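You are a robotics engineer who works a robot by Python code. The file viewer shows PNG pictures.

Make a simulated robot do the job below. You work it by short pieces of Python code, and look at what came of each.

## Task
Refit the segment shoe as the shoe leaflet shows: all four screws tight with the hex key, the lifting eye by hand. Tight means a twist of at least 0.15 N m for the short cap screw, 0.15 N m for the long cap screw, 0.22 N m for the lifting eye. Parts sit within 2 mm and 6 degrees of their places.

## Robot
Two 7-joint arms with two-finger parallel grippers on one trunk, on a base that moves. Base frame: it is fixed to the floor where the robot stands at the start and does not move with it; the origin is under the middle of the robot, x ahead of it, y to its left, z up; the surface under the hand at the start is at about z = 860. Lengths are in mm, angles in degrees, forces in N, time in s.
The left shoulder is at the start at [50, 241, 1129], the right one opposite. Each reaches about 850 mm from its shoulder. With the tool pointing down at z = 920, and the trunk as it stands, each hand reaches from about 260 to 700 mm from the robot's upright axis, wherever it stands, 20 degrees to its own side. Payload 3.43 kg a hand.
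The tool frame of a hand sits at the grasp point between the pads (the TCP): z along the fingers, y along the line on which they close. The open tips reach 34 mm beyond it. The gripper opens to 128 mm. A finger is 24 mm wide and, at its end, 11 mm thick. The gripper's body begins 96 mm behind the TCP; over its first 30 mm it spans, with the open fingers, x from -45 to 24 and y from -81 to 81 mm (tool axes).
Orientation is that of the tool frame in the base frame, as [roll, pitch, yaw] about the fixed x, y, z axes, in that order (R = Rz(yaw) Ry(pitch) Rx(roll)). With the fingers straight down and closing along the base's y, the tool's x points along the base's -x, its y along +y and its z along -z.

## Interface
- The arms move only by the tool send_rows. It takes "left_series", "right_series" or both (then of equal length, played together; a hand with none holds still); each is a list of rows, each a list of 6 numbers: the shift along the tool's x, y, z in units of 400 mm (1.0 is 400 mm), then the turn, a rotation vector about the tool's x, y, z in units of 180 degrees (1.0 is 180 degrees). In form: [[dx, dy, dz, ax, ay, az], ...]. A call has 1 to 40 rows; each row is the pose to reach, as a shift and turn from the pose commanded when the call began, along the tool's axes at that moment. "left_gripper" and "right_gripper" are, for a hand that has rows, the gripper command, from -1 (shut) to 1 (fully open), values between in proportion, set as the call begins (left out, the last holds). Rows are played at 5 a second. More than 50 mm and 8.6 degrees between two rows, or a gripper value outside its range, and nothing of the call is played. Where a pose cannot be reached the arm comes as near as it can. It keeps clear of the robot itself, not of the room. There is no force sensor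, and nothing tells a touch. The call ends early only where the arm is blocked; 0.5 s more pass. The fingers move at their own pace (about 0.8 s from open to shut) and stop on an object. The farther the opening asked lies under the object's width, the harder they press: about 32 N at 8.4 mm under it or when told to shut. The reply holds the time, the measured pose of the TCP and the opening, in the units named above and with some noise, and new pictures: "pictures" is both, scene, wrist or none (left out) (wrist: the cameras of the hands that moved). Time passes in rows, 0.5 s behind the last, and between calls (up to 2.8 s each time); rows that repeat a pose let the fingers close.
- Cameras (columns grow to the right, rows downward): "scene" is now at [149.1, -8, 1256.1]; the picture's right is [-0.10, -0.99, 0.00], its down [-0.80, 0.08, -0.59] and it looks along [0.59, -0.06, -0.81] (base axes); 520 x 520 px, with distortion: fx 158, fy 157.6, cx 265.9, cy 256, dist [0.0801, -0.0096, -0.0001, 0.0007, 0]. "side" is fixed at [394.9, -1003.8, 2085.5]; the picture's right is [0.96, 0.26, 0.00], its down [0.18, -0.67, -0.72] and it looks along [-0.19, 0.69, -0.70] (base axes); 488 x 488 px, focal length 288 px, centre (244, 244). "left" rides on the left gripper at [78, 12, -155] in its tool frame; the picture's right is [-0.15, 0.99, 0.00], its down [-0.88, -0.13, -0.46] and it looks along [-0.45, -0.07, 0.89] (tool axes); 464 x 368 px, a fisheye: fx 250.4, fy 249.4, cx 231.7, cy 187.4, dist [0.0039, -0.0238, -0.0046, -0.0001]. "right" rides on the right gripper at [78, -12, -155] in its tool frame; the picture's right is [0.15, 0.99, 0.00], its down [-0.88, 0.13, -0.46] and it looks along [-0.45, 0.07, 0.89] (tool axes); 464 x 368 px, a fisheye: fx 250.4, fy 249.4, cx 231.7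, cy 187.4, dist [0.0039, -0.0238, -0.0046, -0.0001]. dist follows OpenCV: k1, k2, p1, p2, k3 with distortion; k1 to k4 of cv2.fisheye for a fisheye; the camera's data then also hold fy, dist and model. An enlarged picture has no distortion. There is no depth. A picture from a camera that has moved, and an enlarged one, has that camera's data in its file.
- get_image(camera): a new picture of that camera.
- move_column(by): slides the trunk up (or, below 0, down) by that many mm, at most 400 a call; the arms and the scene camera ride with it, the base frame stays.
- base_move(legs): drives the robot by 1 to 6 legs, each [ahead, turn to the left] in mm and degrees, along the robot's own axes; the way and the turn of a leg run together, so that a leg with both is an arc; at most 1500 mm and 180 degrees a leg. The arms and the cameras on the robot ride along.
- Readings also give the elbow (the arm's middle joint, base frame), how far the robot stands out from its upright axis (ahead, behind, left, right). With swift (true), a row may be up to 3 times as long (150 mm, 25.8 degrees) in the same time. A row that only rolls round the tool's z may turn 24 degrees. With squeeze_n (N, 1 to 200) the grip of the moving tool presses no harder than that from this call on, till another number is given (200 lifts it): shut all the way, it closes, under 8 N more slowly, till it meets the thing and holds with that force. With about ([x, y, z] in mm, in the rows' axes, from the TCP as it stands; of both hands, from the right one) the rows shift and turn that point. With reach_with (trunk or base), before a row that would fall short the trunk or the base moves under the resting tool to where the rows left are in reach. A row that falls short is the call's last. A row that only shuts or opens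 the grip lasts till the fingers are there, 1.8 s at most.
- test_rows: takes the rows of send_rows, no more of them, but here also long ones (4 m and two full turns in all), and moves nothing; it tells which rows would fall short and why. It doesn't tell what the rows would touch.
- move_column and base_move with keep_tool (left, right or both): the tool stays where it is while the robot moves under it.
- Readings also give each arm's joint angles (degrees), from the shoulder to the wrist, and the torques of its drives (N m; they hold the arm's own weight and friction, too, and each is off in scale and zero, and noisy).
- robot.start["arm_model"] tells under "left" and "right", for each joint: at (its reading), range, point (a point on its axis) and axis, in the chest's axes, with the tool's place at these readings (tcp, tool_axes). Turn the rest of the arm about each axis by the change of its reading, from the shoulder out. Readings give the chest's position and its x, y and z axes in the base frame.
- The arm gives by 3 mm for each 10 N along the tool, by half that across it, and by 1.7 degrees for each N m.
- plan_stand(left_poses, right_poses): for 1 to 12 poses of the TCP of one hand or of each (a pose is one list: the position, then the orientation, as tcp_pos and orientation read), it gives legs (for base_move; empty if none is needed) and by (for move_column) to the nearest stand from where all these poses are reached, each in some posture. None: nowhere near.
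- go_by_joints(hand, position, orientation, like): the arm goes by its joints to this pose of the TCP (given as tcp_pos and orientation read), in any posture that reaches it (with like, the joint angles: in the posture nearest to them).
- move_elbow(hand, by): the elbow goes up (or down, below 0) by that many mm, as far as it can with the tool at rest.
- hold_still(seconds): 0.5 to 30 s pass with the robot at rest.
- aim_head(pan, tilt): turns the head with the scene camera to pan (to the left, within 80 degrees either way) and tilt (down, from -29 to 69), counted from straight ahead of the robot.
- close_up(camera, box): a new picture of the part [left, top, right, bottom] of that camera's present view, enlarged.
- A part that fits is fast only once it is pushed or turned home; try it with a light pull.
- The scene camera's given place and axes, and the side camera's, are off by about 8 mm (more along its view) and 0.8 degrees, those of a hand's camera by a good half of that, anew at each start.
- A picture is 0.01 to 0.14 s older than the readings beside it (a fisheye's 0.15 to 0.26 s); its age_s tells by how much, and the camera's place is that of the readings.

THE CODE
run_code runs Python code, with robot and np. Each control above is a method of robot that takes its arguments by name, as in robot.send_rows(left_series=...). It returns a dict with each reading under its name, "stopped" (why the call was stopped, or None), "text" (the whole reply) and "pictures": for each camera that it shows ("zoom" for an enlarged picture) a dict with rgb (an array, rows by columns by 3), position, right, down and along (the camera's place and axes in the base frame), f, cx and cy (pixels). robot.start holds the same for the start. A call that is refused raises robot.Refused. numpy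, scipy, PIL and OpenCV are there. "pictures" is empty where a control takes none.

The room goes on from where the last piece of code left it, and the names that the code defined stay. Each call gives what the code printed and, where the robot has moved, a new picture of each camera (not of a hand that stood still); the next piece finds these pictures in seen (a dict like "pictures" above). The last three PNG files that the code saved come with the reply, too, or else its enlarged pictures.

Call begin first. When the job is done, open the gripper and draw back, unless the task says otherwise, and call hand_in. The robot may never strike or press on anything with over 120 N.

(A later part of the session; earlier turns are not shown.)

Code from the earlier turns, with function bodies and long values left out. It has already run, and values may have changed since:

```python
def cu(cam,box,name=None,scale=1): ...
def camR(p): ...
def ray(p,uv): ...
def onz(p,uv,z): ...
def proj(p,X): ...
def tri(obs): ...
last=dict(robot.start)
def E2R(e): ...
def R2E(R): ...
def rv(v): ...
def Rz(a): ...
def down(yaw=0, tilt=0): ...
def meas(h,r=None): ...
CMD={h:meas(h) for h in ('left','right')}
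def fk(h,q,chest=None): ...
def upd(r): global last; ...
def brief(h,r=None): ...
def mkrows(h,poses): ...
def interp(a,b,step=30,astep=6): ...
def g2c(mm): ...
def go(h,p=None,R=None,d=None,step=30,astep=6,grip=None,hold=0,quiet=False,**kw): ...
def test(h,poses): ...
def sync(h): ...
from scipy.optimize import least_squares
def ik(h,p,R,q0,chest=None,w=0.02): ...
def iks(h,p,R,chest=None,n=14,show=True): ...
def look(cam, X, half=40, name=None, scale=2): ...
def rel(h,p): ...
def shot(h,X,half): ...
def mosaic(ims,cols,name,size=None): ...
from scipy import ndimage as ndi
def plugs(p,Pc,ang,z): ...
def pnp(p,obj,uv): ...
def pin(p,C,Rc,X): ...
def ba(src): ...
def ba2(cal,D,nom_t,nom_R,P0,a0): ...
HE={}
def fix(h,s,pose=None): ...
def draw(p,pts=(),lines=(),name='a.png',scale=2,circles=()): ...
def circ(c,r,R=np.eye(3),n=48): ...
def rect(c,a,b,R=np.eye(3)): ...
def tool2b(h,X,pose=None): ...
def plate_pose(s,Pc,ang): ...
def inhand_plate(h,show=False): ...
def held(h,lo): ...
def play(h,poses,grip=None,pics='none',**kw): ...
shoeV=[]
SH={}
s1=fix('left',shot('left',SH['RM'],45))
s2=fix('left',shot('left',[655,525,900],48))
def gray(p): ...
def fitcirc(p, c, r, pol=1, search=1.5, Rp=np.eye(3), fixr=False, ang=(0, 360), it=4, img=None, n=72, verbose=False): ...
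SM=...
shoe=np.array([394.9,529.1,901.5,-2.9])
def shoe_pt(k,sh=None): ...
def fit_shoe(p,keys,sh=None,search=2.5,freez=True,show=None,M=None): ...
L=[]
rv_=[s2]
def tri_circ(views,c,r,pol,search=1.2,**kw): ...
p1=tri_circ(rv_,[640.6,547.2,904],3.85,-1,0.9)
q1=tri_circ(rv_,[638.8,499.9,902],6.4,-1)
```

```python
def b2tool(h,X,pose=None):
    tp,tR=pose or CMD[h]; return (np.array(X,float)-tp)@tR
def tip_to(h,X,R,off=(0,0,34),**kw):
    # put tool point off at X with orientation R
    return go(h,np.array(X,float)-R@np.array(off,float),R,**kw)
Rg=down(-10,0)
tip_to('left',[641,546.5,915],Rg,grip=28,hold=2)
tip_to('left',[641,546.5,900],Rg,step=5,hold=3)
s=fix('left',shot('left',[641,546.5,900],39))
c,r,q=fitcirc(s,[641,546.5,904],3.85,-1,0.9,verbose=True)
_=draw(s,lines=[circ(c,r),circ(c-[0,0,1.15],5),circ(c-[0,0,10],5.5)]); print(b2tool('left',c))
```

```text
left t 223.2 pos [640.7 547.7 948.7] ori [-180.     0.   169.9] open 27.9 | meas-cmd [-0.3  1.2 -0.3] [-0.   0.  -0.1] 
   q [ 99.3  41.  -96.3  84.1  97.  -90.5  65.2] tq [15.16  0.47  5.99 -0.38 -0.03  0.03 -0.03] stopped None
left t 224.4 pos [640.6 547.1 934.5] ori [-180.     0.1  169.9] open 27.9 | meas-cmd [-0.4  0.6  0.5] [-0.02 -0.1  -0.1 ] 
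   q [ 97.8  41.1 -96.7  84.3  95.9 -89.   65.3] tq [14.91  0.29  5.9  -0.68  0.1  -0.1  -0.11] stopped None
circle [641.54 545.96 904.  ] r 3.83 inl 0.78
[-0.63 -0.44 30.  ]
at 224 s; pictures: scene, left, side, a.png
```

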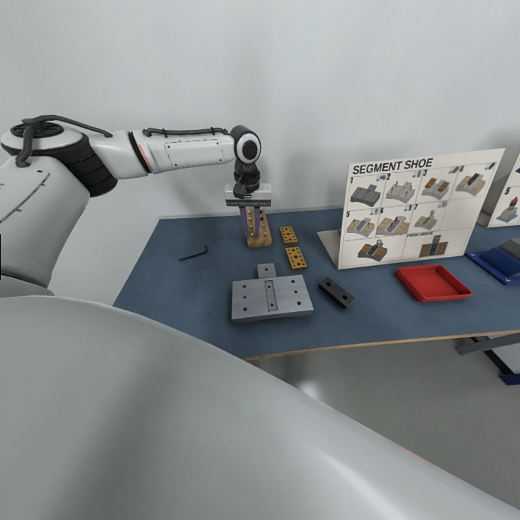

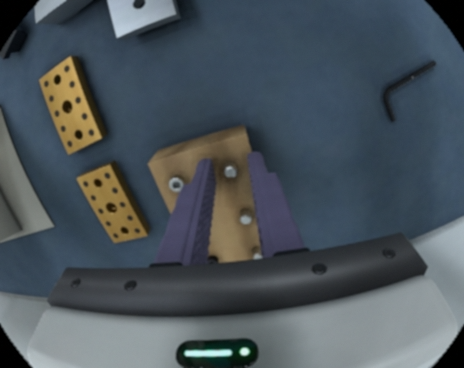

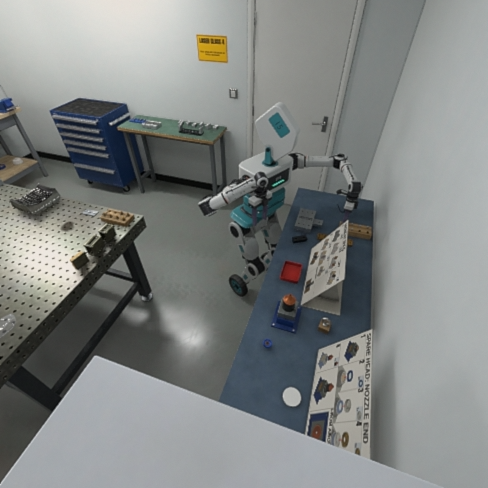

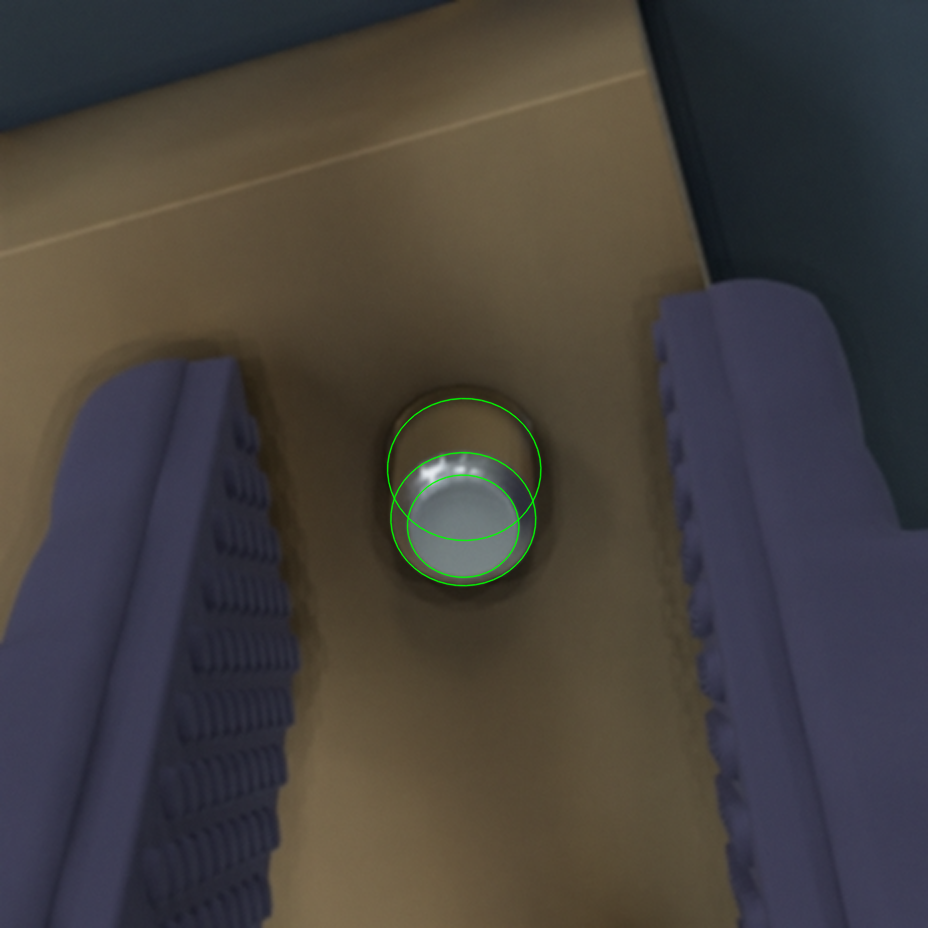

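```python
tip_to('left',[c[0],c[1],895],Rg,off=(0,0.3,34),step=3,hold=2)
go('left',grip=0,hold=4);held('left',6)
s=fix('left',shot('left',[641,546.5,900],39)); draw(s,name='a.png')
go('left',d=[0,0,35],step=5,hold=2);held('left',6)
s=fix('left',shot('left',tool2b('left',[0,0,38]),39))
c,r,q=fitcirc(s,tool2b('left',[0,0.3,25]),3.85,-1,0.9,verbose=True); print(b2tool('left',c))
_=draw(s,name='b.png',lines=[circ(c,r),circ(c-[0,0,1.15],5),circ(c-[0,0,29],5)])
```

```text
left t 225.3 pos [640.8 546.4 930.8] ori [-180.     0.1  169.9] open 27.9 | meas-cmd [-0.69  0.74  1.8 ] [-0.02 -0.1  -0.1 ] 
   q [ 97.3  41.  -96.8  84.3  95.5 -88.6  65.4] tq [15.45  0.73  5.95 -0.41  0.09 -0.06 -0.1 ] stopped None
left t 226.9 pos [643.2 546.  931. ] ori [-180.     0.1  169.9] open 8.4 | meas-cmd [1.71 0.34 2.  ] [-0.02 -0.1  -0.1 ] 
   q [ 97.2  40.9 -96.8  84.   95.5 -88.6  65.2] tq [15.37  0.42  6.02 -0.54  0.08 -0.09 -0.09] stopped None
left t 228.8 pos [641.2 547.2 963.4] ori [-180.     0.1  169.9] open 8.4 | meas-cmd [-0.29  1.54 -0.6 ] [-0.02 -0.1  -0.1 ] 
   q [102.1  40.4 -97.3  83.2  99.  -91.6  64.8] tq [15.09 -0.35  5.97 -0.79  0.07 -0.03 -0.1 ] stopped None
circle [641.14 546.   939.  ] r 3.77 inl 0.60
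[ 0.4   0.27 25.  ]
at 229 s; pictures: scene, left, side, a.png, b.png
```

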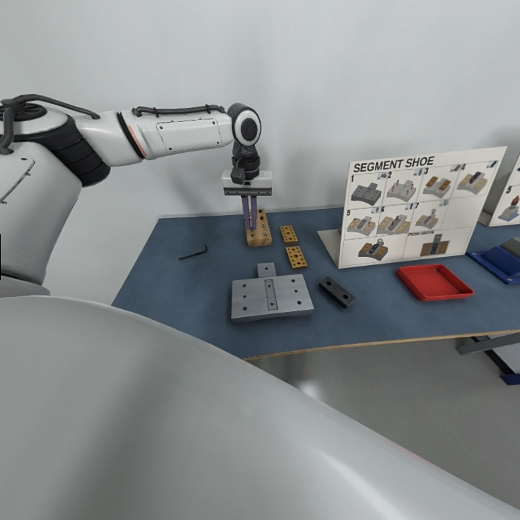

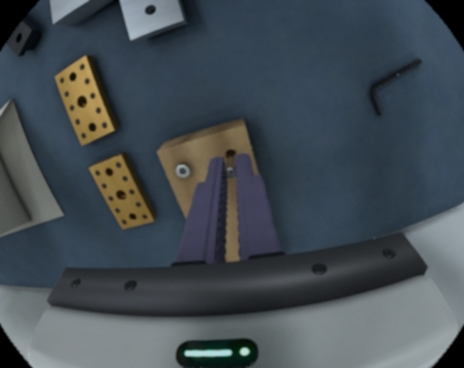

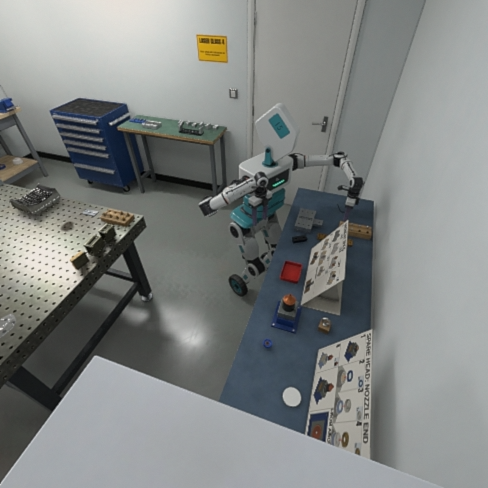

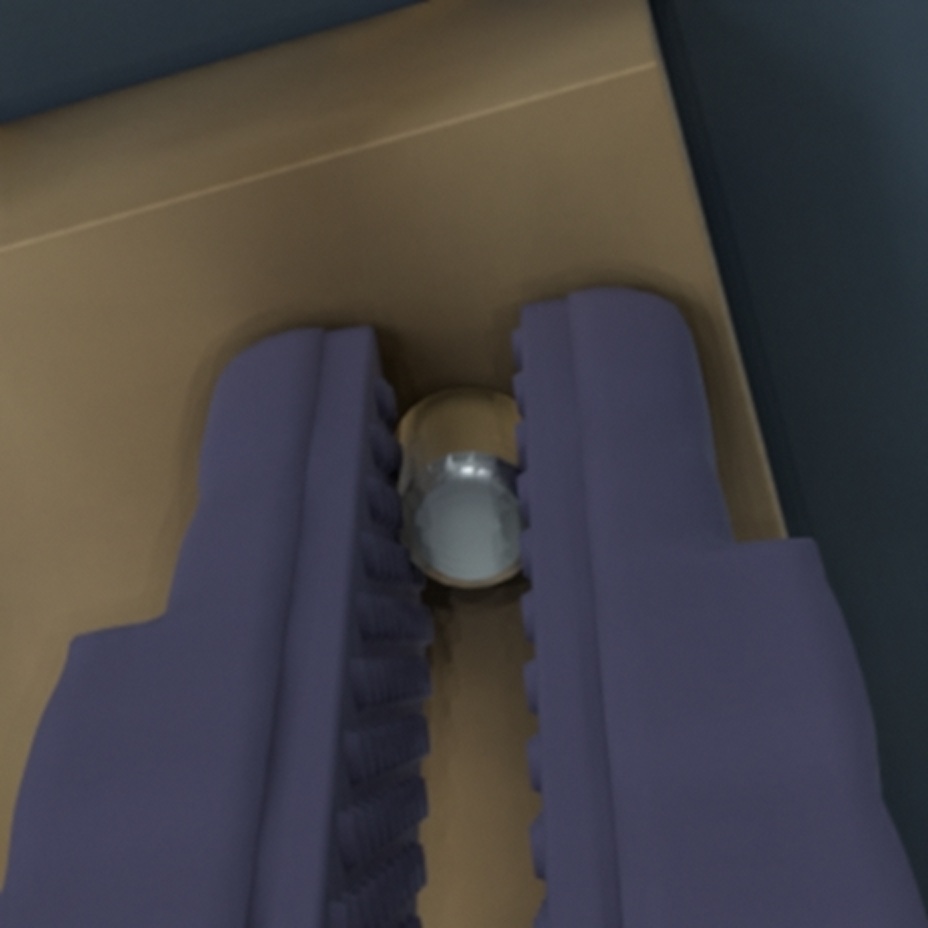

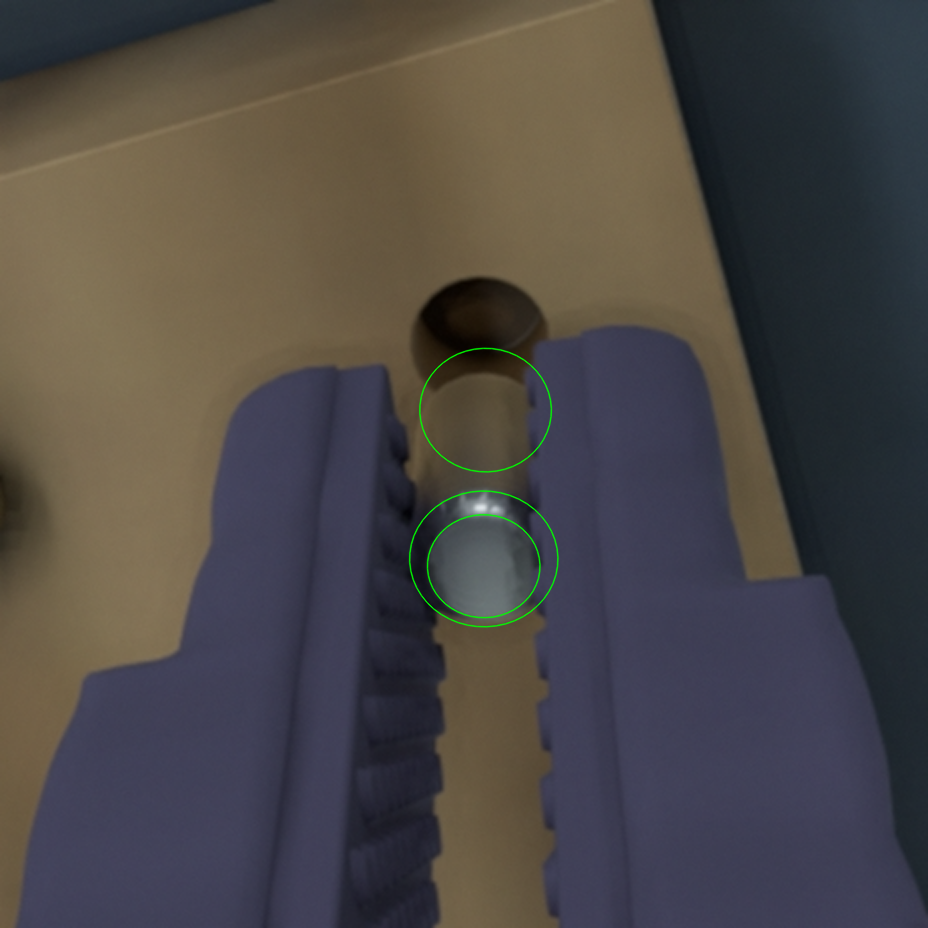

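```python
def occluded(h,X,extra=None,pose=None):
    X=np.atleast_2d(X); C=HE[h][0]; L=b2tool(h,X,pose); w=last[h+'_opening']/2
    t=np.linspace(0.05,0.995,150)[None,:,None]; P=C+(L[:,None,:]-C)*t
    x,y,z=P[...,0],np.abs(P[...,1]),P[...,2]
    th=np.where(z>10,13,np.where(z>-30,20,26))
    m=(np.abs(x)<14)&(y>w-1.5)&(y<w+th)&(z<35)&(z>-100)
    m|=(x<30)&(x>-50)&(y<90)&(z<-88)&(z>-170)
    if extra: m|=extra(P)
    return m.any(1)
def fullpic(h):
    return fix(h,dict(robot.get_image(camera=h)['pictures'][h],cmd=CMD[h]))
def zoom(h,X,half=39,f=None):
    f=f or fullpic(h); u=proj(f,np.array(X,float)); H,W=f['rgb'].shape[:2]
    cx=int(round(np.clip(u[0],half,W-half)));cy=int(round(np.clip(u[1],half,H-half)))
    p=robot.close_up(camera=h,box=[cx-half,cy-half,cx+half,cy+half])['pictures']['zoom']; p['cmd']=CMD[h]
    return fix(h,p)
def measure_shoe(h,M,sh=None,extra=None,search=2.0,show=None,minq=0.5):
    sh=(shoe if sh is None else sh).copy(); f=fullpic(h); ob={}; ims=[]
    for k,m in M.items():
        c0=shoe_pt(m[:3],sh); u=proj(f,c0)
        if not(25<u[0]<440 and 20<u[1]<340): continue
        if occluded(h,circ(c0,m[3]+1,n=10),extra).mean()>0.15: continue
        p=zoom(h,c0,39,f)
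        c,r,q=fitcirc(p,c0,m[3],m[4] if len(m)>4 else 1,search)
        if q>minq and abs(r-m[3])<0.45: ob[k]=(p,proj(p,c),r,q)
        if show:
            im=draw(p,lines=[circ(c,r)],name=None,scale=1); uu=proj(p,c).astype(int); uu=np.clip(uu,80,383); ims.append(im[uu[1]-80:uu[1]+80,uu[0]-80:uu[0]+80].copy())
    def pt(m,x): return x[:3]+rv([x[4],x[5],0])@Rz(x[3])@np.array(m[:3],float)
    fn=lambda x: np.r_[np.concatenate([proj(o[0],pt(M[k],x))-o[1] for k,o in ob.items()]),(x[2]-sh[2])*0.3,(x[3]-sh[3])*1.0,x[4:]*2.0]
    o=least_squares(fn,np.r_[sh,0,0],loss='soft_l1')
    print('shoe',o.x,'rms %.2f'%o.fun[:-4].std(),' '.join('%s:%.2f/%.2f'%(k,v[2],v[3]) for k,v in ob.items()))
    if show and ims: mosaic(ims,min(len(ims),6),show)
    return (lambda l: pt(M[l] if isinstance(l,str) else l,o.x)),o.x
SM={'RF':(-32,-68,0,5.3),'RM':(0,-68,0,4.2),'RB':(32,-68,0,5.3),'LF':(-32,68,0,5.3),'LM':(0,68,0,4.2),'LB':(32,68,0,5.3),'KF':(-26,0,-5,4.2),'KB':(26,0,-5,4.2),'E':(90,0,-10,5.2)}
shoe=np.array([394.4,528.5,901.5,-2.75])
pin_tip=b2tool('left',c)+[0,0,24.5]
Rg=down(-30,0)
tip_to('left',[560,510,925],down(-20),off=pin_tip,step=20);held('left',6)
tip_to('left',shoe_pt('RB')+[0,0,20],Rg,off=pin_tip,step=20);held('left',6)
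tip_to('left',shoe_pt('RB')+[0,0,4],Rg,off=pin_tip,step=5,hold=3);held('left',6)
F,x=measure_shoe('left',SM,show='a.png')
s=zoom('left',tool2b('left',pin_tip)); T=tool2b('left',pin_tip); print('tip',T,'hole',F('RB'))
_=draw(s,name='b.png',lines=[circ(F('RB'),5.3),circ(T+[0,0,1.15],5),circ(T+[0,0,24.5],3.85)])
```

```text
left t 230.3 pos [562.6 509.8 975.6] ori [179.9  -0.2 160.1] open 8.4 | meas-cmd [2.32 0.2  1.1 ] [0.16 0.15 0.1 ] 
   q [102.8  36.4 -94.3  94.1 100.6 -92.7  70.1] tq [14.44  0.74  6.31 -0.79  0.2  -0.12 -0.11] stopped None
left t 232.3 pos [423.6 458.2 970.8] ori [179.9  -0.3 150.1] open 8.4 | meas-cmd [ 0.29 -0.4  -0.2 ] [0.24 0.21 0.1 ] 
   q [104.1  23.  -93.1 105.8 103.4 -88.9  84.9] tq [13.22  1.33  6.16 -1.21  0.22  0.01 -0.07] stopped None
left t 233.8 pos [424.8 457.9 956.8] ori [-180.    -0.3  150.1] open 8.4 | meas-cmd [ 1.49 -0.7   1.8 ] [0.15 0.26 0.1 ] 
   q [102.4  23.  -94.2 106.4 101.5 -87.5  85.2] tq [13.9   0.71  5.99 -0.92  0.11 -0.09 -0.11] stopped None
shoe [393.41 528.47 900.57  -2.72  -0.58  -0.18] rms 0.35 RF:5.48/0.92 RM:4.33/0.92 LM:4.09/0.96 LB:5.11/1.00 KF:4.16/0.83 KB:4.16/0.85 E:5.16/0.90
tip [423.1  459.04 905.5 ] hole [422.15 459.03 901.36]
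at 234 s; pictures: scene, left, side, a.png, b.png
```

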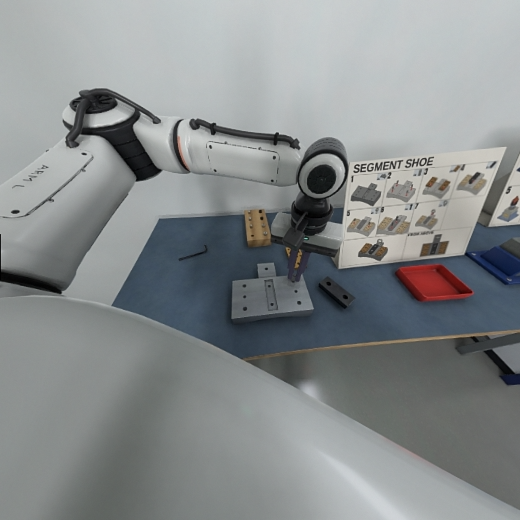

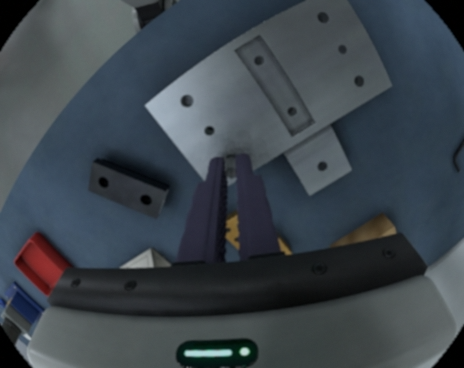

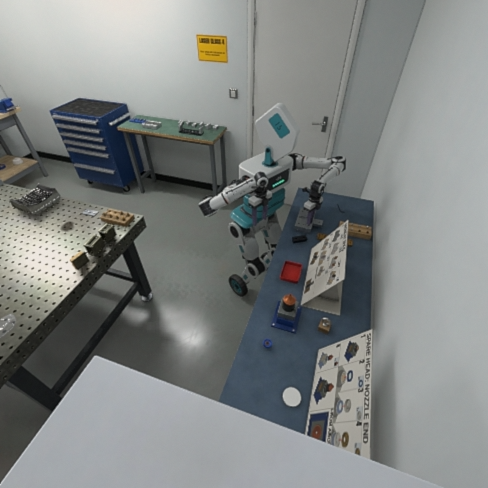

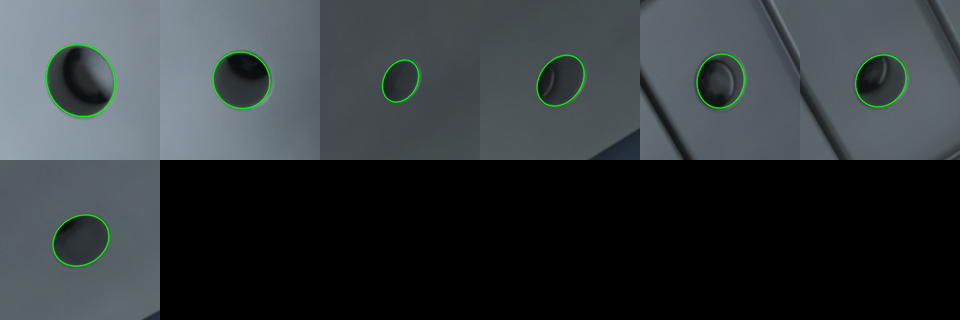

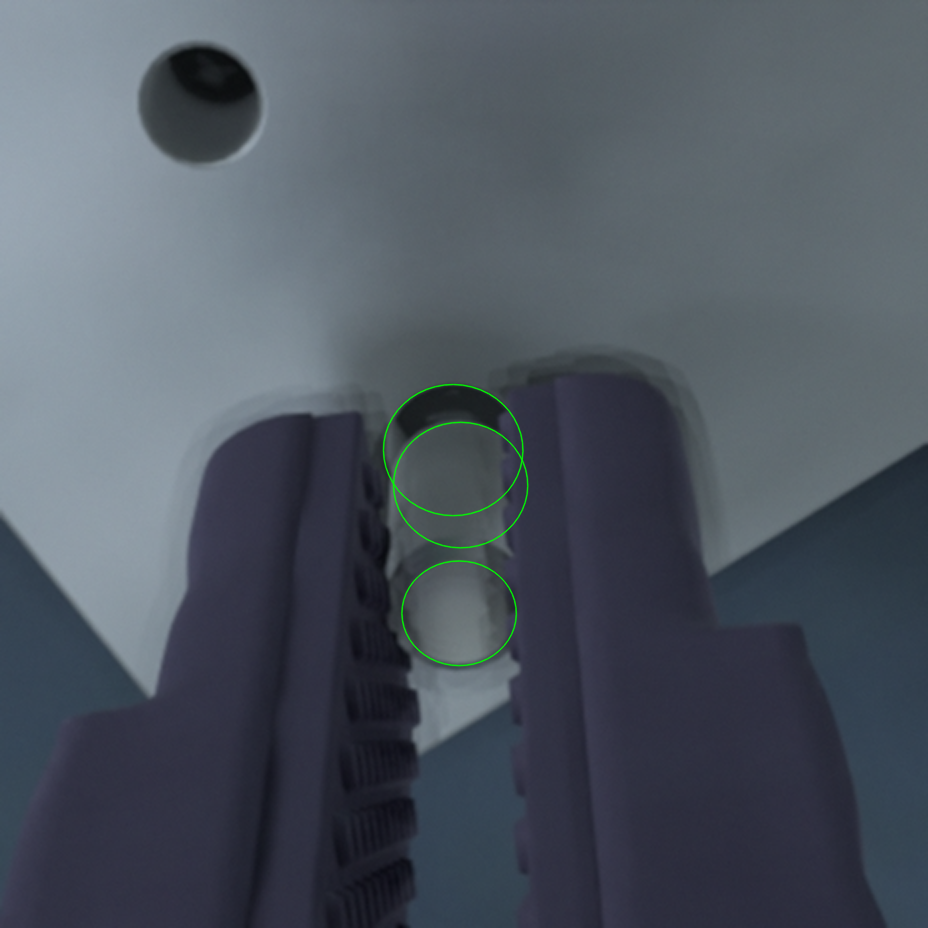

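```python
H=F('RB')
tip_to('left',H+[0,0,2],Rg,off=pin_tip,step=3,hold=2)
F,x=measure_shoe('left',SM); H=F('RB'); print('tip',tool2b('left',pin_tip),'hole',H)
p=cu('scene',[255,240,345,330],'a.png',2)
for dz in (-3,-8):
    tip_to('left',H+[0,0,dz],Rg,off=pin_tip,step=1.5,hold=2)
    F,x=measure_shoe('left',SM); print('tip',tool2b('left',pin_tip),'hole',F('RB'))
    if F('RB')[2]<H[2]-1.8: break
s=zoom('left',tool2b('left',pin_tip)); T=tool2b('left',pin_tip)
_=draw(s,name='b.png',lines=[circ(F('RB'),5.3),circ(T+[0,0,24.5],3.85)])
```

```text
left t 234.5 pos [423.7 457.9 953.7] ori [-180.    -0.3  150.1] open 8.4 | meas-cmd [ 1.34 -0.69  0.84] [0.15 0.26 0.1 ] 
   q [102.2  22.9 -94.3 106.4 101.3 -87.3  85.4] tq [14.09  1.32  6.08 -0.92  0.19 -0.09 -0.16] stopped None
shoe [393.61 529.39 900.59  -2.69  -0.65  -0.12] rms 0.36 RF:5.48/0.94 RM:4.33/0.89 LM:4.08/0.97 LB:5.09/0.96 KF:4.16/0.86 KB:4.16/0.79 E:5.16/0.96
tip [422.15 459.03 903.36] hole [422.38 459.97 901.43]
left t 235.9 pos [421.9 459.1 947.8] ori [-179.9   -0.1  150.1] open 8.4 | meas-cmd [-0.69 -0.43 -0.13] [-0.04  0.14  0.1 ] 
   q [101.8  23.2 -94.7 107.1 100.5 -86.7  85.7] tq [13.55  1.44  5.42 -0.38  0.47 -0.68 -0.05] stopped None
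shoe [393.45 529.18 900.61  -2.72  -0.6   -0.14] rms 0.42 RF:5.48/0.92 RM:4.32/0.90 LM:4.08/1.00 LB:5.10/0.99 KF:4.16/0.85 KB:4.17/0.83 E:5.17/0.88
tip [422.38 459.97 898.43] hole [422.19 459.74 901.41]
left t 237.2 pos [421.8 460.  943. ] ori [180.   -0.2 150.1] open 8.4 | meas-cmd [-0.79  0.47  0.07] [0.1  0.17 0.1 ] 
   q [101.2  23.1 -95.1 107.1  99.9 -86.4  85.8] tq [13.48  1.3   5.64 -0.62  0.22 -0.18 -0.1 ] stopped None
shoe [393.44 529.2  901.12  -2.71  -0.47  -0.06] rms 0.49 RF:5.51/0.88 RM:4.34/0.92 LM:4.10/0.96 LB:5.12/1.00 KF:4.18/0.86 KB:4.19/0.81 E:5.16/0.86
tip [422.38 459.97 893.43] hole [422.19 459.77 901.72]
at 237 s; pictures: scene, left, side, a.png, b.png
```

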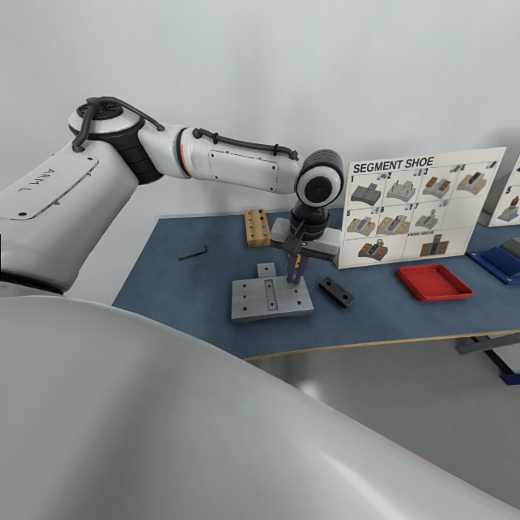

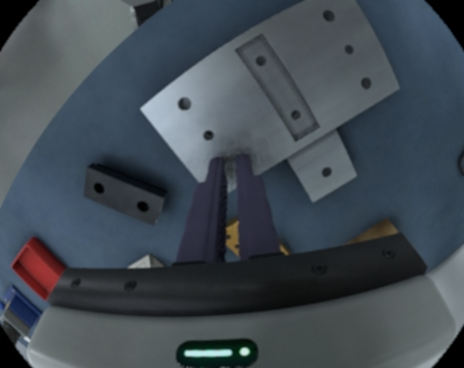

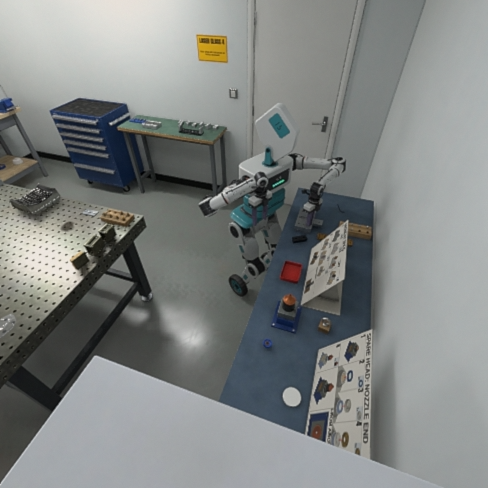

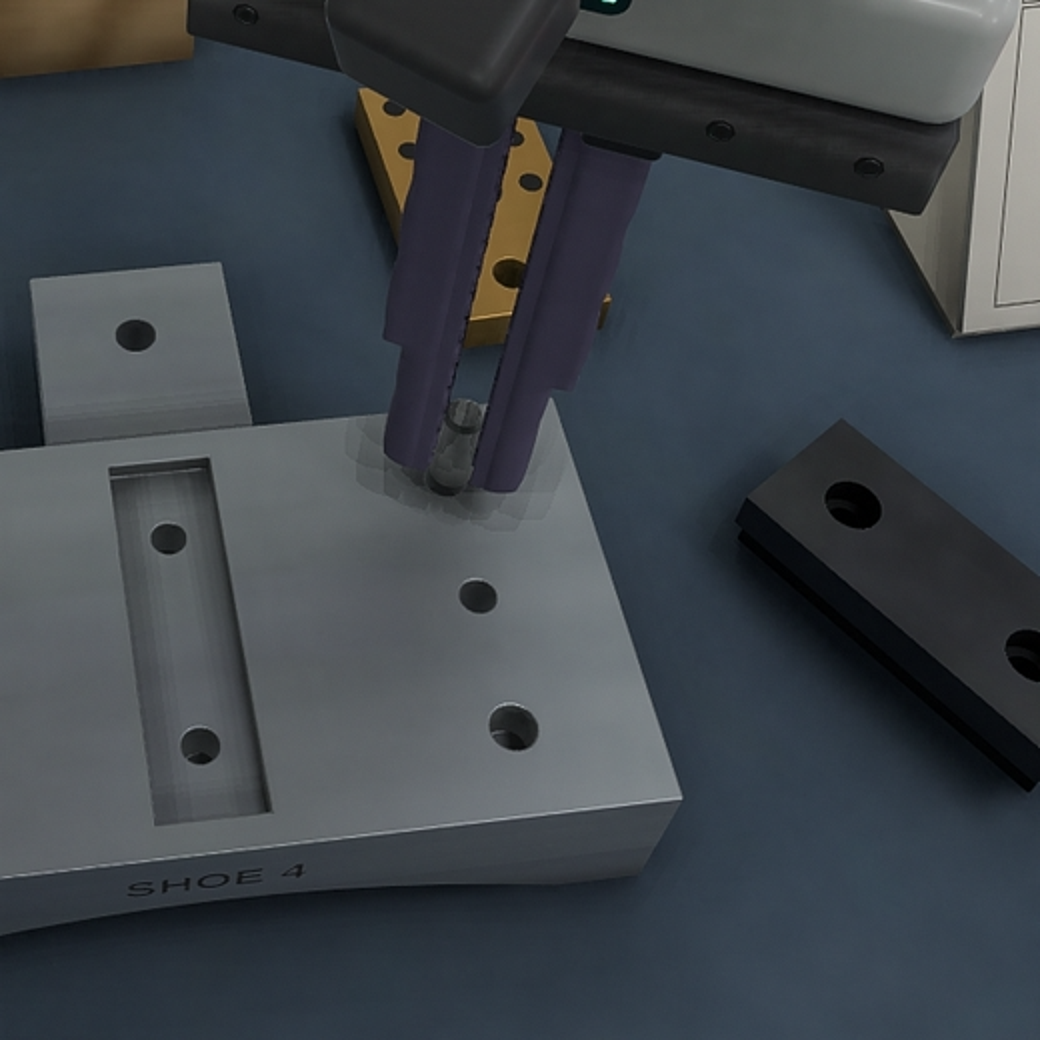

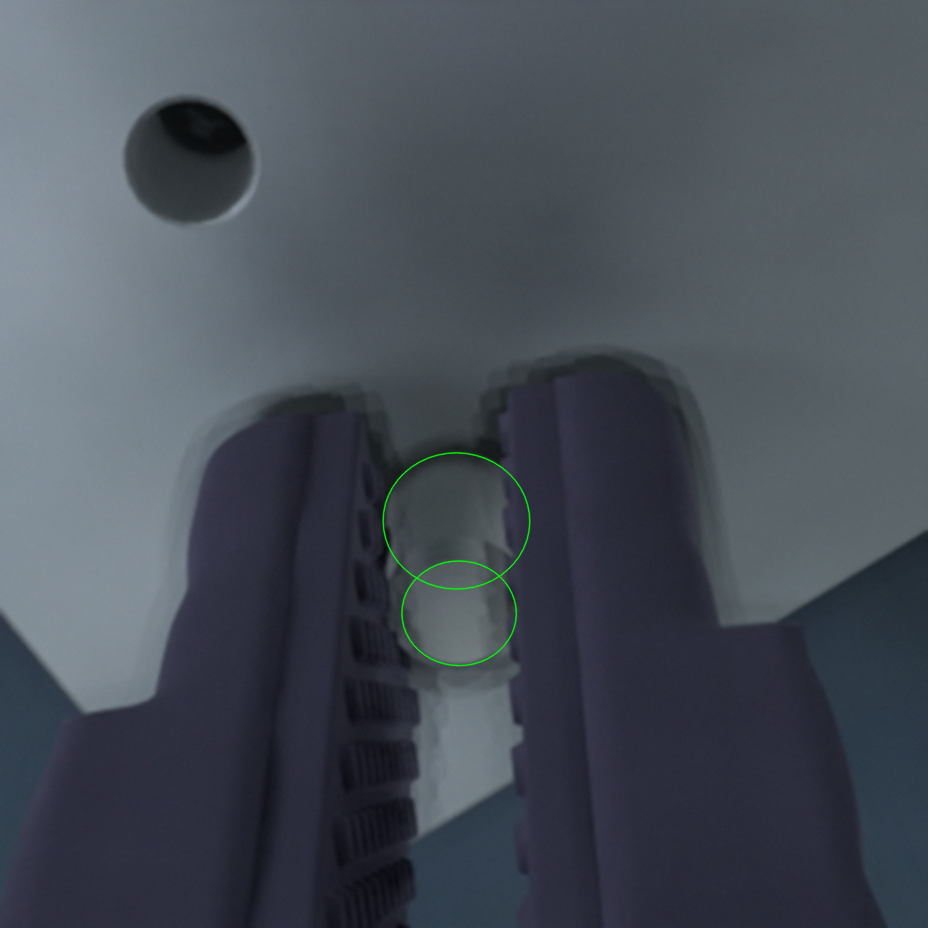

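```python
for dz in (-11,-13,-15,-17):
    tip_to('left',H+[0,0,dz],Rg,off=pin_tip,step=1,hold=2)
    F,x=measure_shoe('left',SM); print('depth %.2f'%(F('RB')[2]-tool2b('left',pin_tip)[2]),'hole',F('RB'))
    if F('RB')[2]<H[2]-1.5: break
s=zoom('left',tool2b('left',pin_tip)); T=tool2b('left',pin_tip)
_=draw(s,name='b.png',lines=[circ(F('RB'),5.3),circ(T+[0,0,24.5],3.85)])
```

```text
left t 238.3 pos [422.5 458.2 940. ] ori [180.   -0.2 150.1] open 8.4 | meas-cmd [-0.09 -1.33  0.07] [0.1  0.17 0.1 ] 
   q [101.   23.1 -95.2 107.1  99.6 -86.2  85.8] tq [13.78  0.63  5.87 -0.81  0.11 -0.09 -0.08] stopped None
shoe [393.33 529.25 900.34  -2.71  -0.59  -0.13] rms 0.37 RF:5.47/0.93 RM:4.33/0.86 LM:4.07/0.97 LB:5.10/0.97 KF:4.17/0.85 KB:4.16/0.82 E:5.16/0.89
depth 10.69 hole [422.08 459.82 901.13]
left t 239.2 pos [422.  457.5 938.7] ori [180.    0.  150.1] open 8.4 | meas-cmd [-0.59 -2.03  0.77] [-0.   0.   0.1] 
   q [100.9  23.  -95.4 107.3  99.3 -86.1  86.1] tq [13.08  0.26  5.84 -0.28  0.79  0.1  -0.08] stopped None
shoe [393.49 529.24 900.37  -2.73  -0.48   0.01] rms 0.42 RF:5.47/0.93 RM:4.32/0.90 LM:4.07/1.00 LB:5.10/0.96 KF:4.17/0.83 KB:4.15/0.76 E:5.15/0.93
depth 12.51 hole [422.22 459.8  900.94]
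left t 240.1 pos [422.1 457.6 938.2] ori [-179.8   -0.1  150.1] open 8.4 | meas-cmd [-0.49 -1.93  2.27] [-0.12  0.19  0.1 ] 
   q [100.7  23.2 -95.4 107.4  99.2 -85.9  85.9] tq [11.9   0.69  4.42 -0.37  0.53 -0.27 -0.1 ] stopped None
shoe [393.4  529.21 899.12  -2.7   -0.36  -0.03] rms 0.35 RF:5.43/0.96 RM:4.28/0.92 LM:4.05/1.00 LB:5.09/0.96 KF:4.13/0.83 KB:4.14/0.81 E:5.12/0.89
depth 13.13 hole [422.17 459.78 899.56]
at 240 s; pictures: scene, left, side, b.png
```

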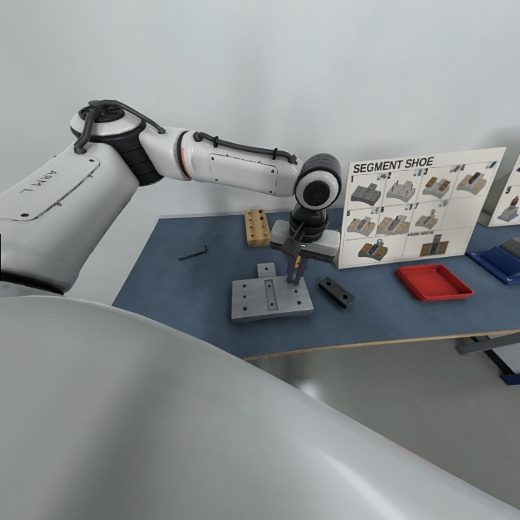

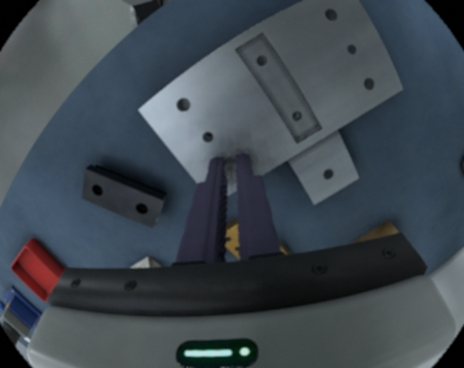

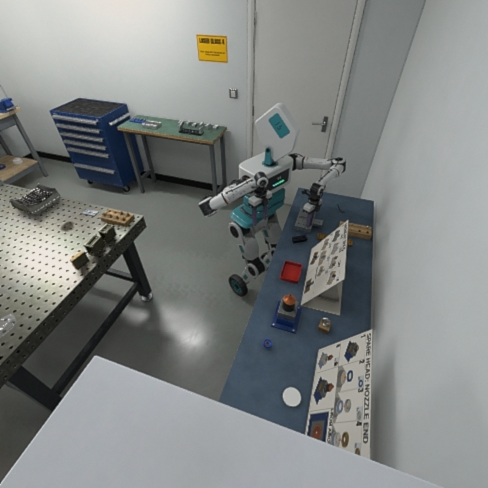

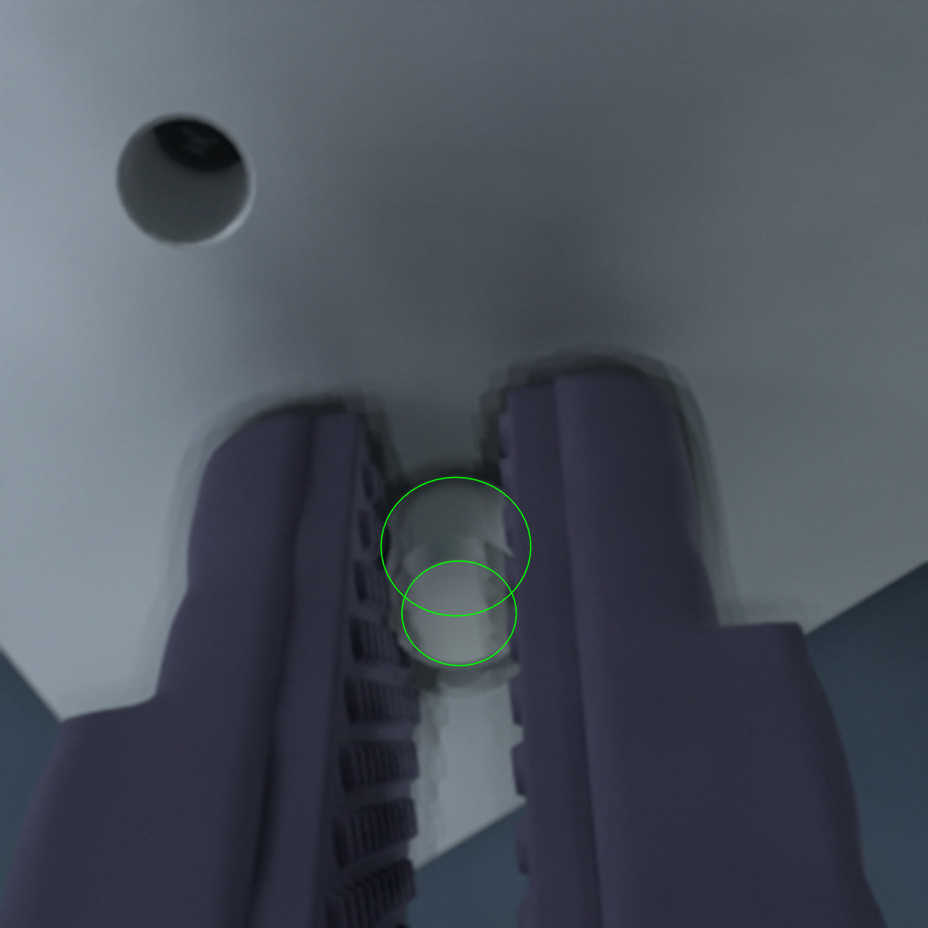

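```python
for dz in (-17,-19,-21):
    tip_to('left',H+[0,0,dz],Rg,off=pin_tip,step=1,hold=2)
    F,x=measure_shoe('left',SM); print('depth %.2f'%(F('RB')[2]-tool2b('left',pin_tip)[2]),'hole',F('RB'))
s=zoom('left',tool2b('left',pin_tip)); T=tool2b('left',pin_tip)
_=draw(s,name='b.png',lines=[circ(F('RB'),5.3),circ(T+[0,0,24.5],3.85)])
```

```text
left t 241.0 pos [422.  457.5 938.2] ori [180.   -0.1 150.1] open 8.4 | meas-cmd [-0.59 -2.03  4.27] [0.05 0.09 0.1 ] 
   q [100.7  23.  -95.4 107.2  99.2 -86.   85.9] tq [11.29  0.3   4.13 -0.38  0.28  0.25 -0.1 ] stopped None
shoe [393.43 529.29 896.95  -2.7   -0.52  -0.04] rms 0.32 RF:5.38/0.92 RM:4.25/0.93 LM:3.99/0.97 LB:5.00/0.99 KF:4.09/0.86 KB:4.09/0.83 E:5.07/0.88
depth 13.17 hole [422.19 459.86 897.6 ]
left t 241.9 pos [422.  457.6 938.2] ori [-179.8    0.2  150.1] open 8.4 | meas-cmd [-0.59 -1.93  6.27] [-0.27 -0.07  0.1 ] 
   q [100.6  23.2 -95.3 107.4  99.  -85.9  86. ] tq [ 9.13  0.6   2.18 -0.18  0.36  0.08 -0.1 ] stopped None
shoe [393.44 529.24 895.29  -2.71  -0.32  -0.01] rms 0.37 RF:5.33/0.93 RM:4.19/0.93 LM:3.97/1.00 LB:4.97/0.96 KF:4.05/0.83 KB:4.06/0.81
depth 13.25 hole [422.18 459.8  895.68]
left t 242.8 pos [421.7 457.5 938.6] ori [-179.8    0.2  150.1] open 8.4 | meas-cmd [-0.89 -2.03  8.67] [-0.27 -0.07  0.1 ] 
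   q [100.6  23.2 -95.3 107.4  99.  -85.9  86. ] tq [ 8.42  0.2   1.58  0.    0.26  0.15 -0.11] stopped None
shoe [393.44 529.27 893.48  -2.77  -0.38  -0.08] rms 0.36 RM:4.15/0.90 LM:3.93/0.97 LB:4.88/0.93 KF:4.02/0.83 KB:4.02/0.81
depth 13.54 hole [422.12 459.81 893.97]
at 243 s; pictures: scene, side, b.png
```

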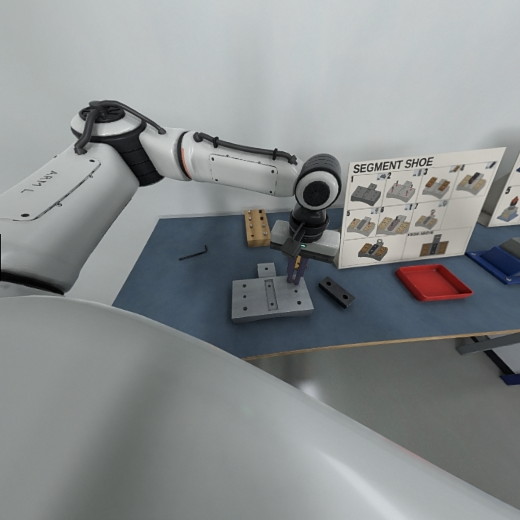

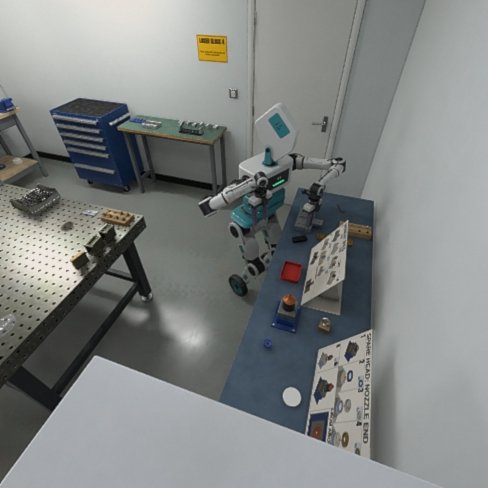

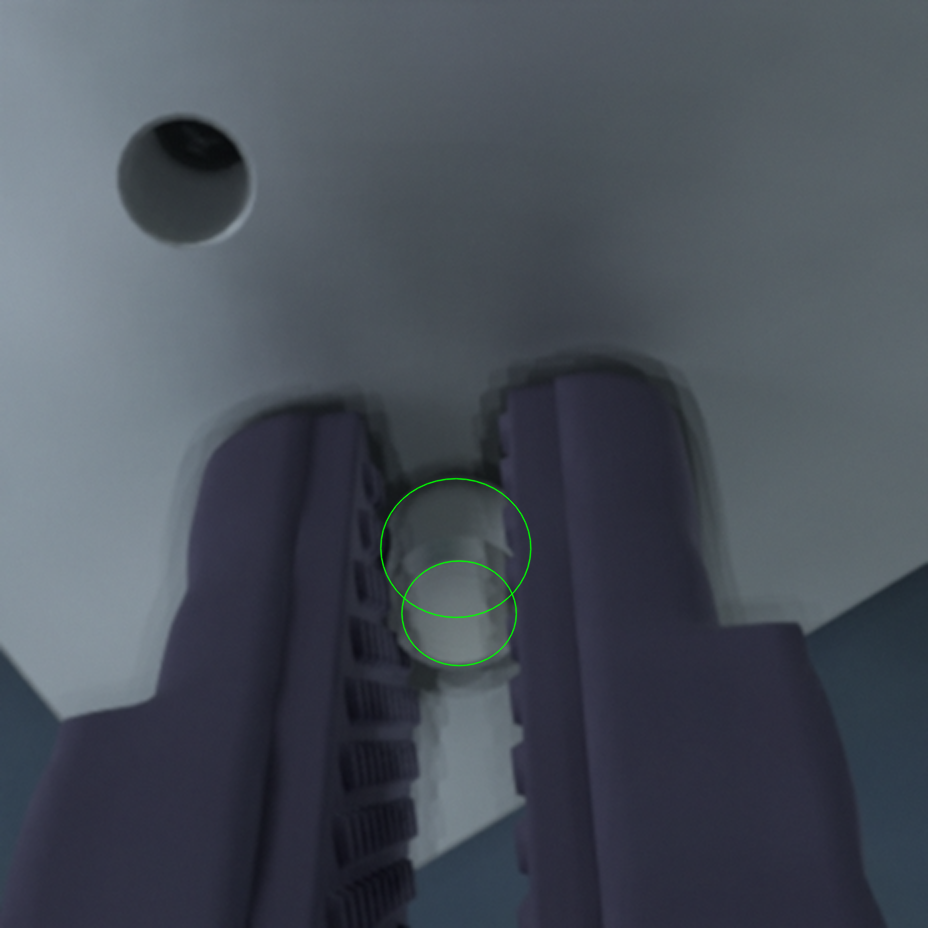

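```python
for dz in (-13,-10):
    tip_to('left',H+[0,0,dz],Rg,off=pin_tip,step=2,hold=2)
    F,x=measure_shoe('left',SM); print('depth %.2f'%(F('RB')[2]-tool2b('left',pin_tip)[2]),'hole',F('RB'))
s=zoom('left',tool2b('left',pin_tip)); T=tool2b('left',pin_tip)
_=draw(s,name='b.png',lines=[circ(F('RB'),5.3),circ(T+[0,0,24.5],3.85)])
```

```text
left t 244.1 pos [421.8 457.6 938.8] ori [-179.8   -0.1  150.1] open 8.4 | meas-cmd [-0.79 -1.93  0.87] [-0.12  0.19  0.1 ] 
   q [100.6  23.3 -95.2 107.4  99.2 -86.   85.9] tq [12.92  1.57  5.41 -0.42  0.54 -0.66 -0.11] stopped None
shoe [393.4  529.16 900.94  -2.69  -0.38  -0.11] rms 0.39 RF:5.49/0.92 RM:4.33/0.89 LM:4.10/0.97 LB:5.12/0.96 KF:4.18/0.82 KB:4.18/0.79 E:5.16/0.88
depth 13.03 hole [422.17 459.74 901.46]
left t 245.0 pos [422.  458.5 941.3] ori [-179.8   -0.1  150.1] open 8.4 | meas-cmd [-0.59 -1.03  0.37] [-0.12  0.19  0.1 ] 
   q [100.9  23.3 -94.9 107.4  99.5 -86.2  85.9] tq [13.67  1.57  5.59 -0.49  0.65 -0.88 -0.11] stopped None
shoe [393.42 529.13 901.24  -2.69  -0.42  -0.07] rms 0.36 RF:5.50/0.93 RM:4.34/0.93 LM:4.10/0.94 LB:5.12/0.96 KF:4.17/0.81 KB:4.19/0.83 E:5.19/0.88
depth 10.35 hole [422.19 459.71 901.78]
at 245 s; pictures: scene, left, side, b.png
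```

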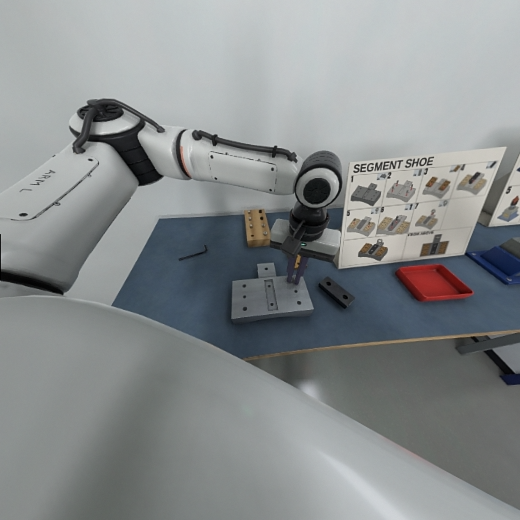

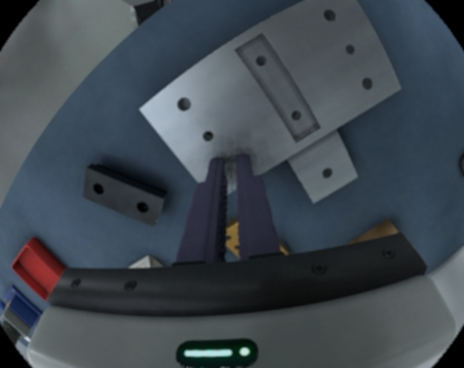

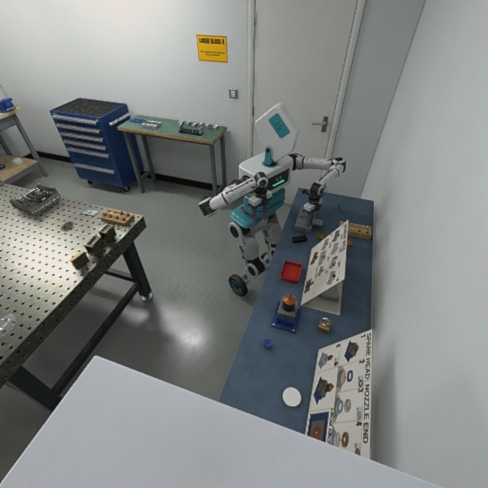

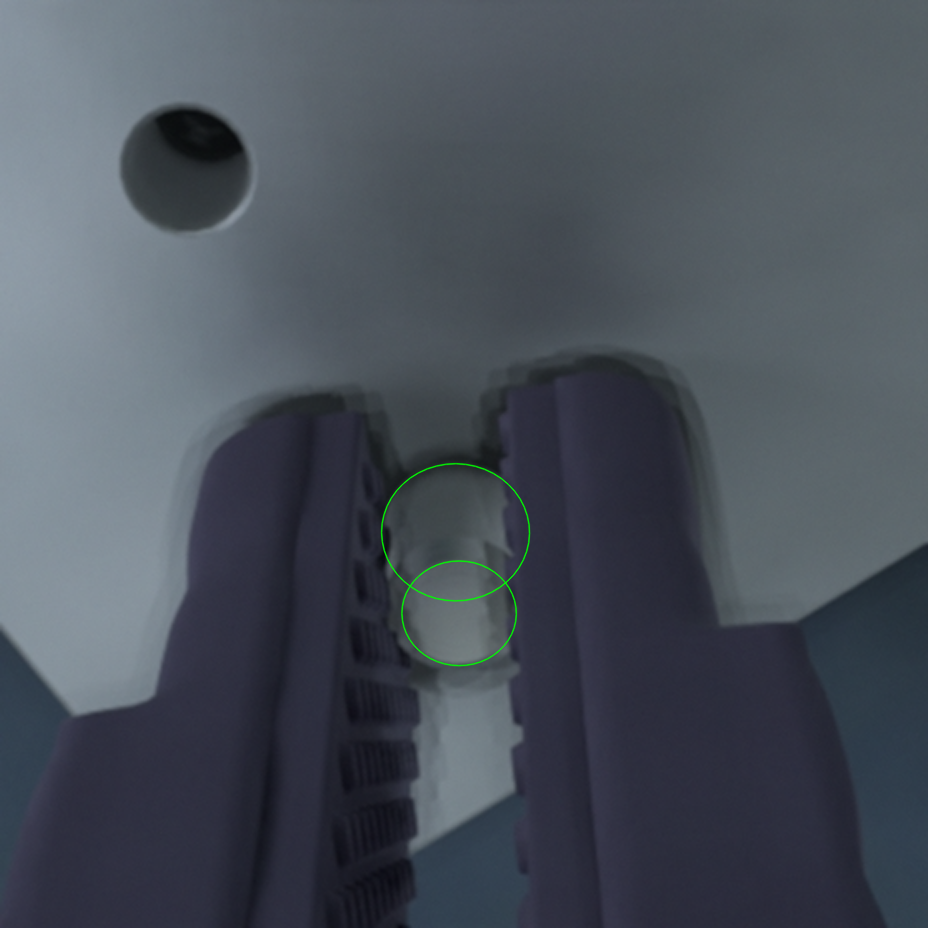

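```python
tip_to('left',H+[0,0,-15],Rg,off=pin_tip,step=1.5,hold=2)
tip_to('left',H+[0,0,-13.3],Rg,off=pin_tip,step=1.5,hold=1)
go('left',grip=30,hold=4)
go('left',d=[0,0,25],step=8,hold=1)
go('left',[395,462,952],down(-30),grip=70,hold=3)
F,x=measure_shoe('left',{k:v for k,v in SM.items() if k!='RB'})
s=zoom('left',F('RF')); _=draw(s,name='a.png',lines=[circ(F('RF'),5.4),circ(F('RF')-[0,0,13],5.3),circ(F('RF')-[0,0,16],5.3)])
s=zoom('left',F('RB')); _=draw(s,name='b.png',lines=[circ(F('RB'),5.4),circ(F('RB')+[0,0,11.3],3.85)])
s=zoom('left',F('RM')); _=draw(s,name='c.png',lines=[circ(F('RM'),4.2)])
```

```text
left t 246.3 pos [423.6 458.8 938.4] ori [-179.8   -0.1  150.1] open 8.4 | meas-cmd [ 1.01 -0.73  2.47] [-0.12  0.19  0.1 ] 
   q [100.5  23.3 -95.1 107.4  99.  -86.   85.9] tq [11.86  0.75  3.99 -0.38  0.46 -0.66 -0.1 ] stopped None
left t 247.0 pos [423.6 458.8 938.4] ori [-179.8   -0.1  150.1] open 8.4 | meas-cmd [ 1.01 -0.73  0.77] [-0.12  0.19  0.1 ] 
   q [100.5  23.3 -95.1 107.4  99.1 -86.   86. ] tq [12.35  1.21  4.52 -0.33  0.5  -0.67 -0.11] stopped None
left t 248.6 pos [423.3 459.7 937.6] ori [179.8  -0.2 150.1] open 29.8 | meas-cmd [ 0.71  0.17 -0.03] [0.27 0.07 0.1 ] 
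   q [100.5  23.2 -95.2 107.4  99.1 -86.3  86. ] tq [13.74  0.79  5.89 -0.81  0.1  -0.06 -0.12] stopped None
left t 249.7 pos [423.3 458.6 963.1] ori [179.8  -0.2 150.1] open 29.8 | meas-cmd [ 0.71 -0.93  0.47] [0.27 0.07 0.1 ] 
   q [102.6  23.  -93.  106.3 101.8 -88.7  85.4] tq [13.65  0.65  5.79 -1.1   0.14 -0.16 -0.14] stopped None
left t 250.6 pos [394.6 461.6 952.9] ori [179.8  -0.2 150.1] open 69.4 | meas-cmd [-0.4 -0.4  0.9] [0.27 0.07 0.1 ] 
   q [103.1  21.3 -94.2 110.5 101.8 -86.5  90.9] tq [12.75  1.58  5.96 -1.16  0.18 -0.07 -0.17] stopped None
shoe [393.87 528.67 901.3   -2.75  -0.71  -0.14] rms 0.35 RF:5.49/0.85 RM:4.29/0.78 LF:5.12/0.96 LM:4.09/0.97 LB:5.12/0.85 KF:4.17/0.75 KB:4.22/0.78
Traceback (most recent call last):
  File "code53", line 8, in <module>
    s=zoom('left',F('RB')); _=draw(s,name='b.png',lines=[circ(F('RB'),5.4),circ(F('RB')+[0,0,11.3],3.85)])
                  ~^^^^^^
  File "code48", line 33, in <lambda>
    return (lambda l: pt(M[l] if isinstance(l,str) else l,o.x)),o.x
                         ~^^^
KeyError: 'RB'
at 251 s; pictures: scene, left, side, a.png
```

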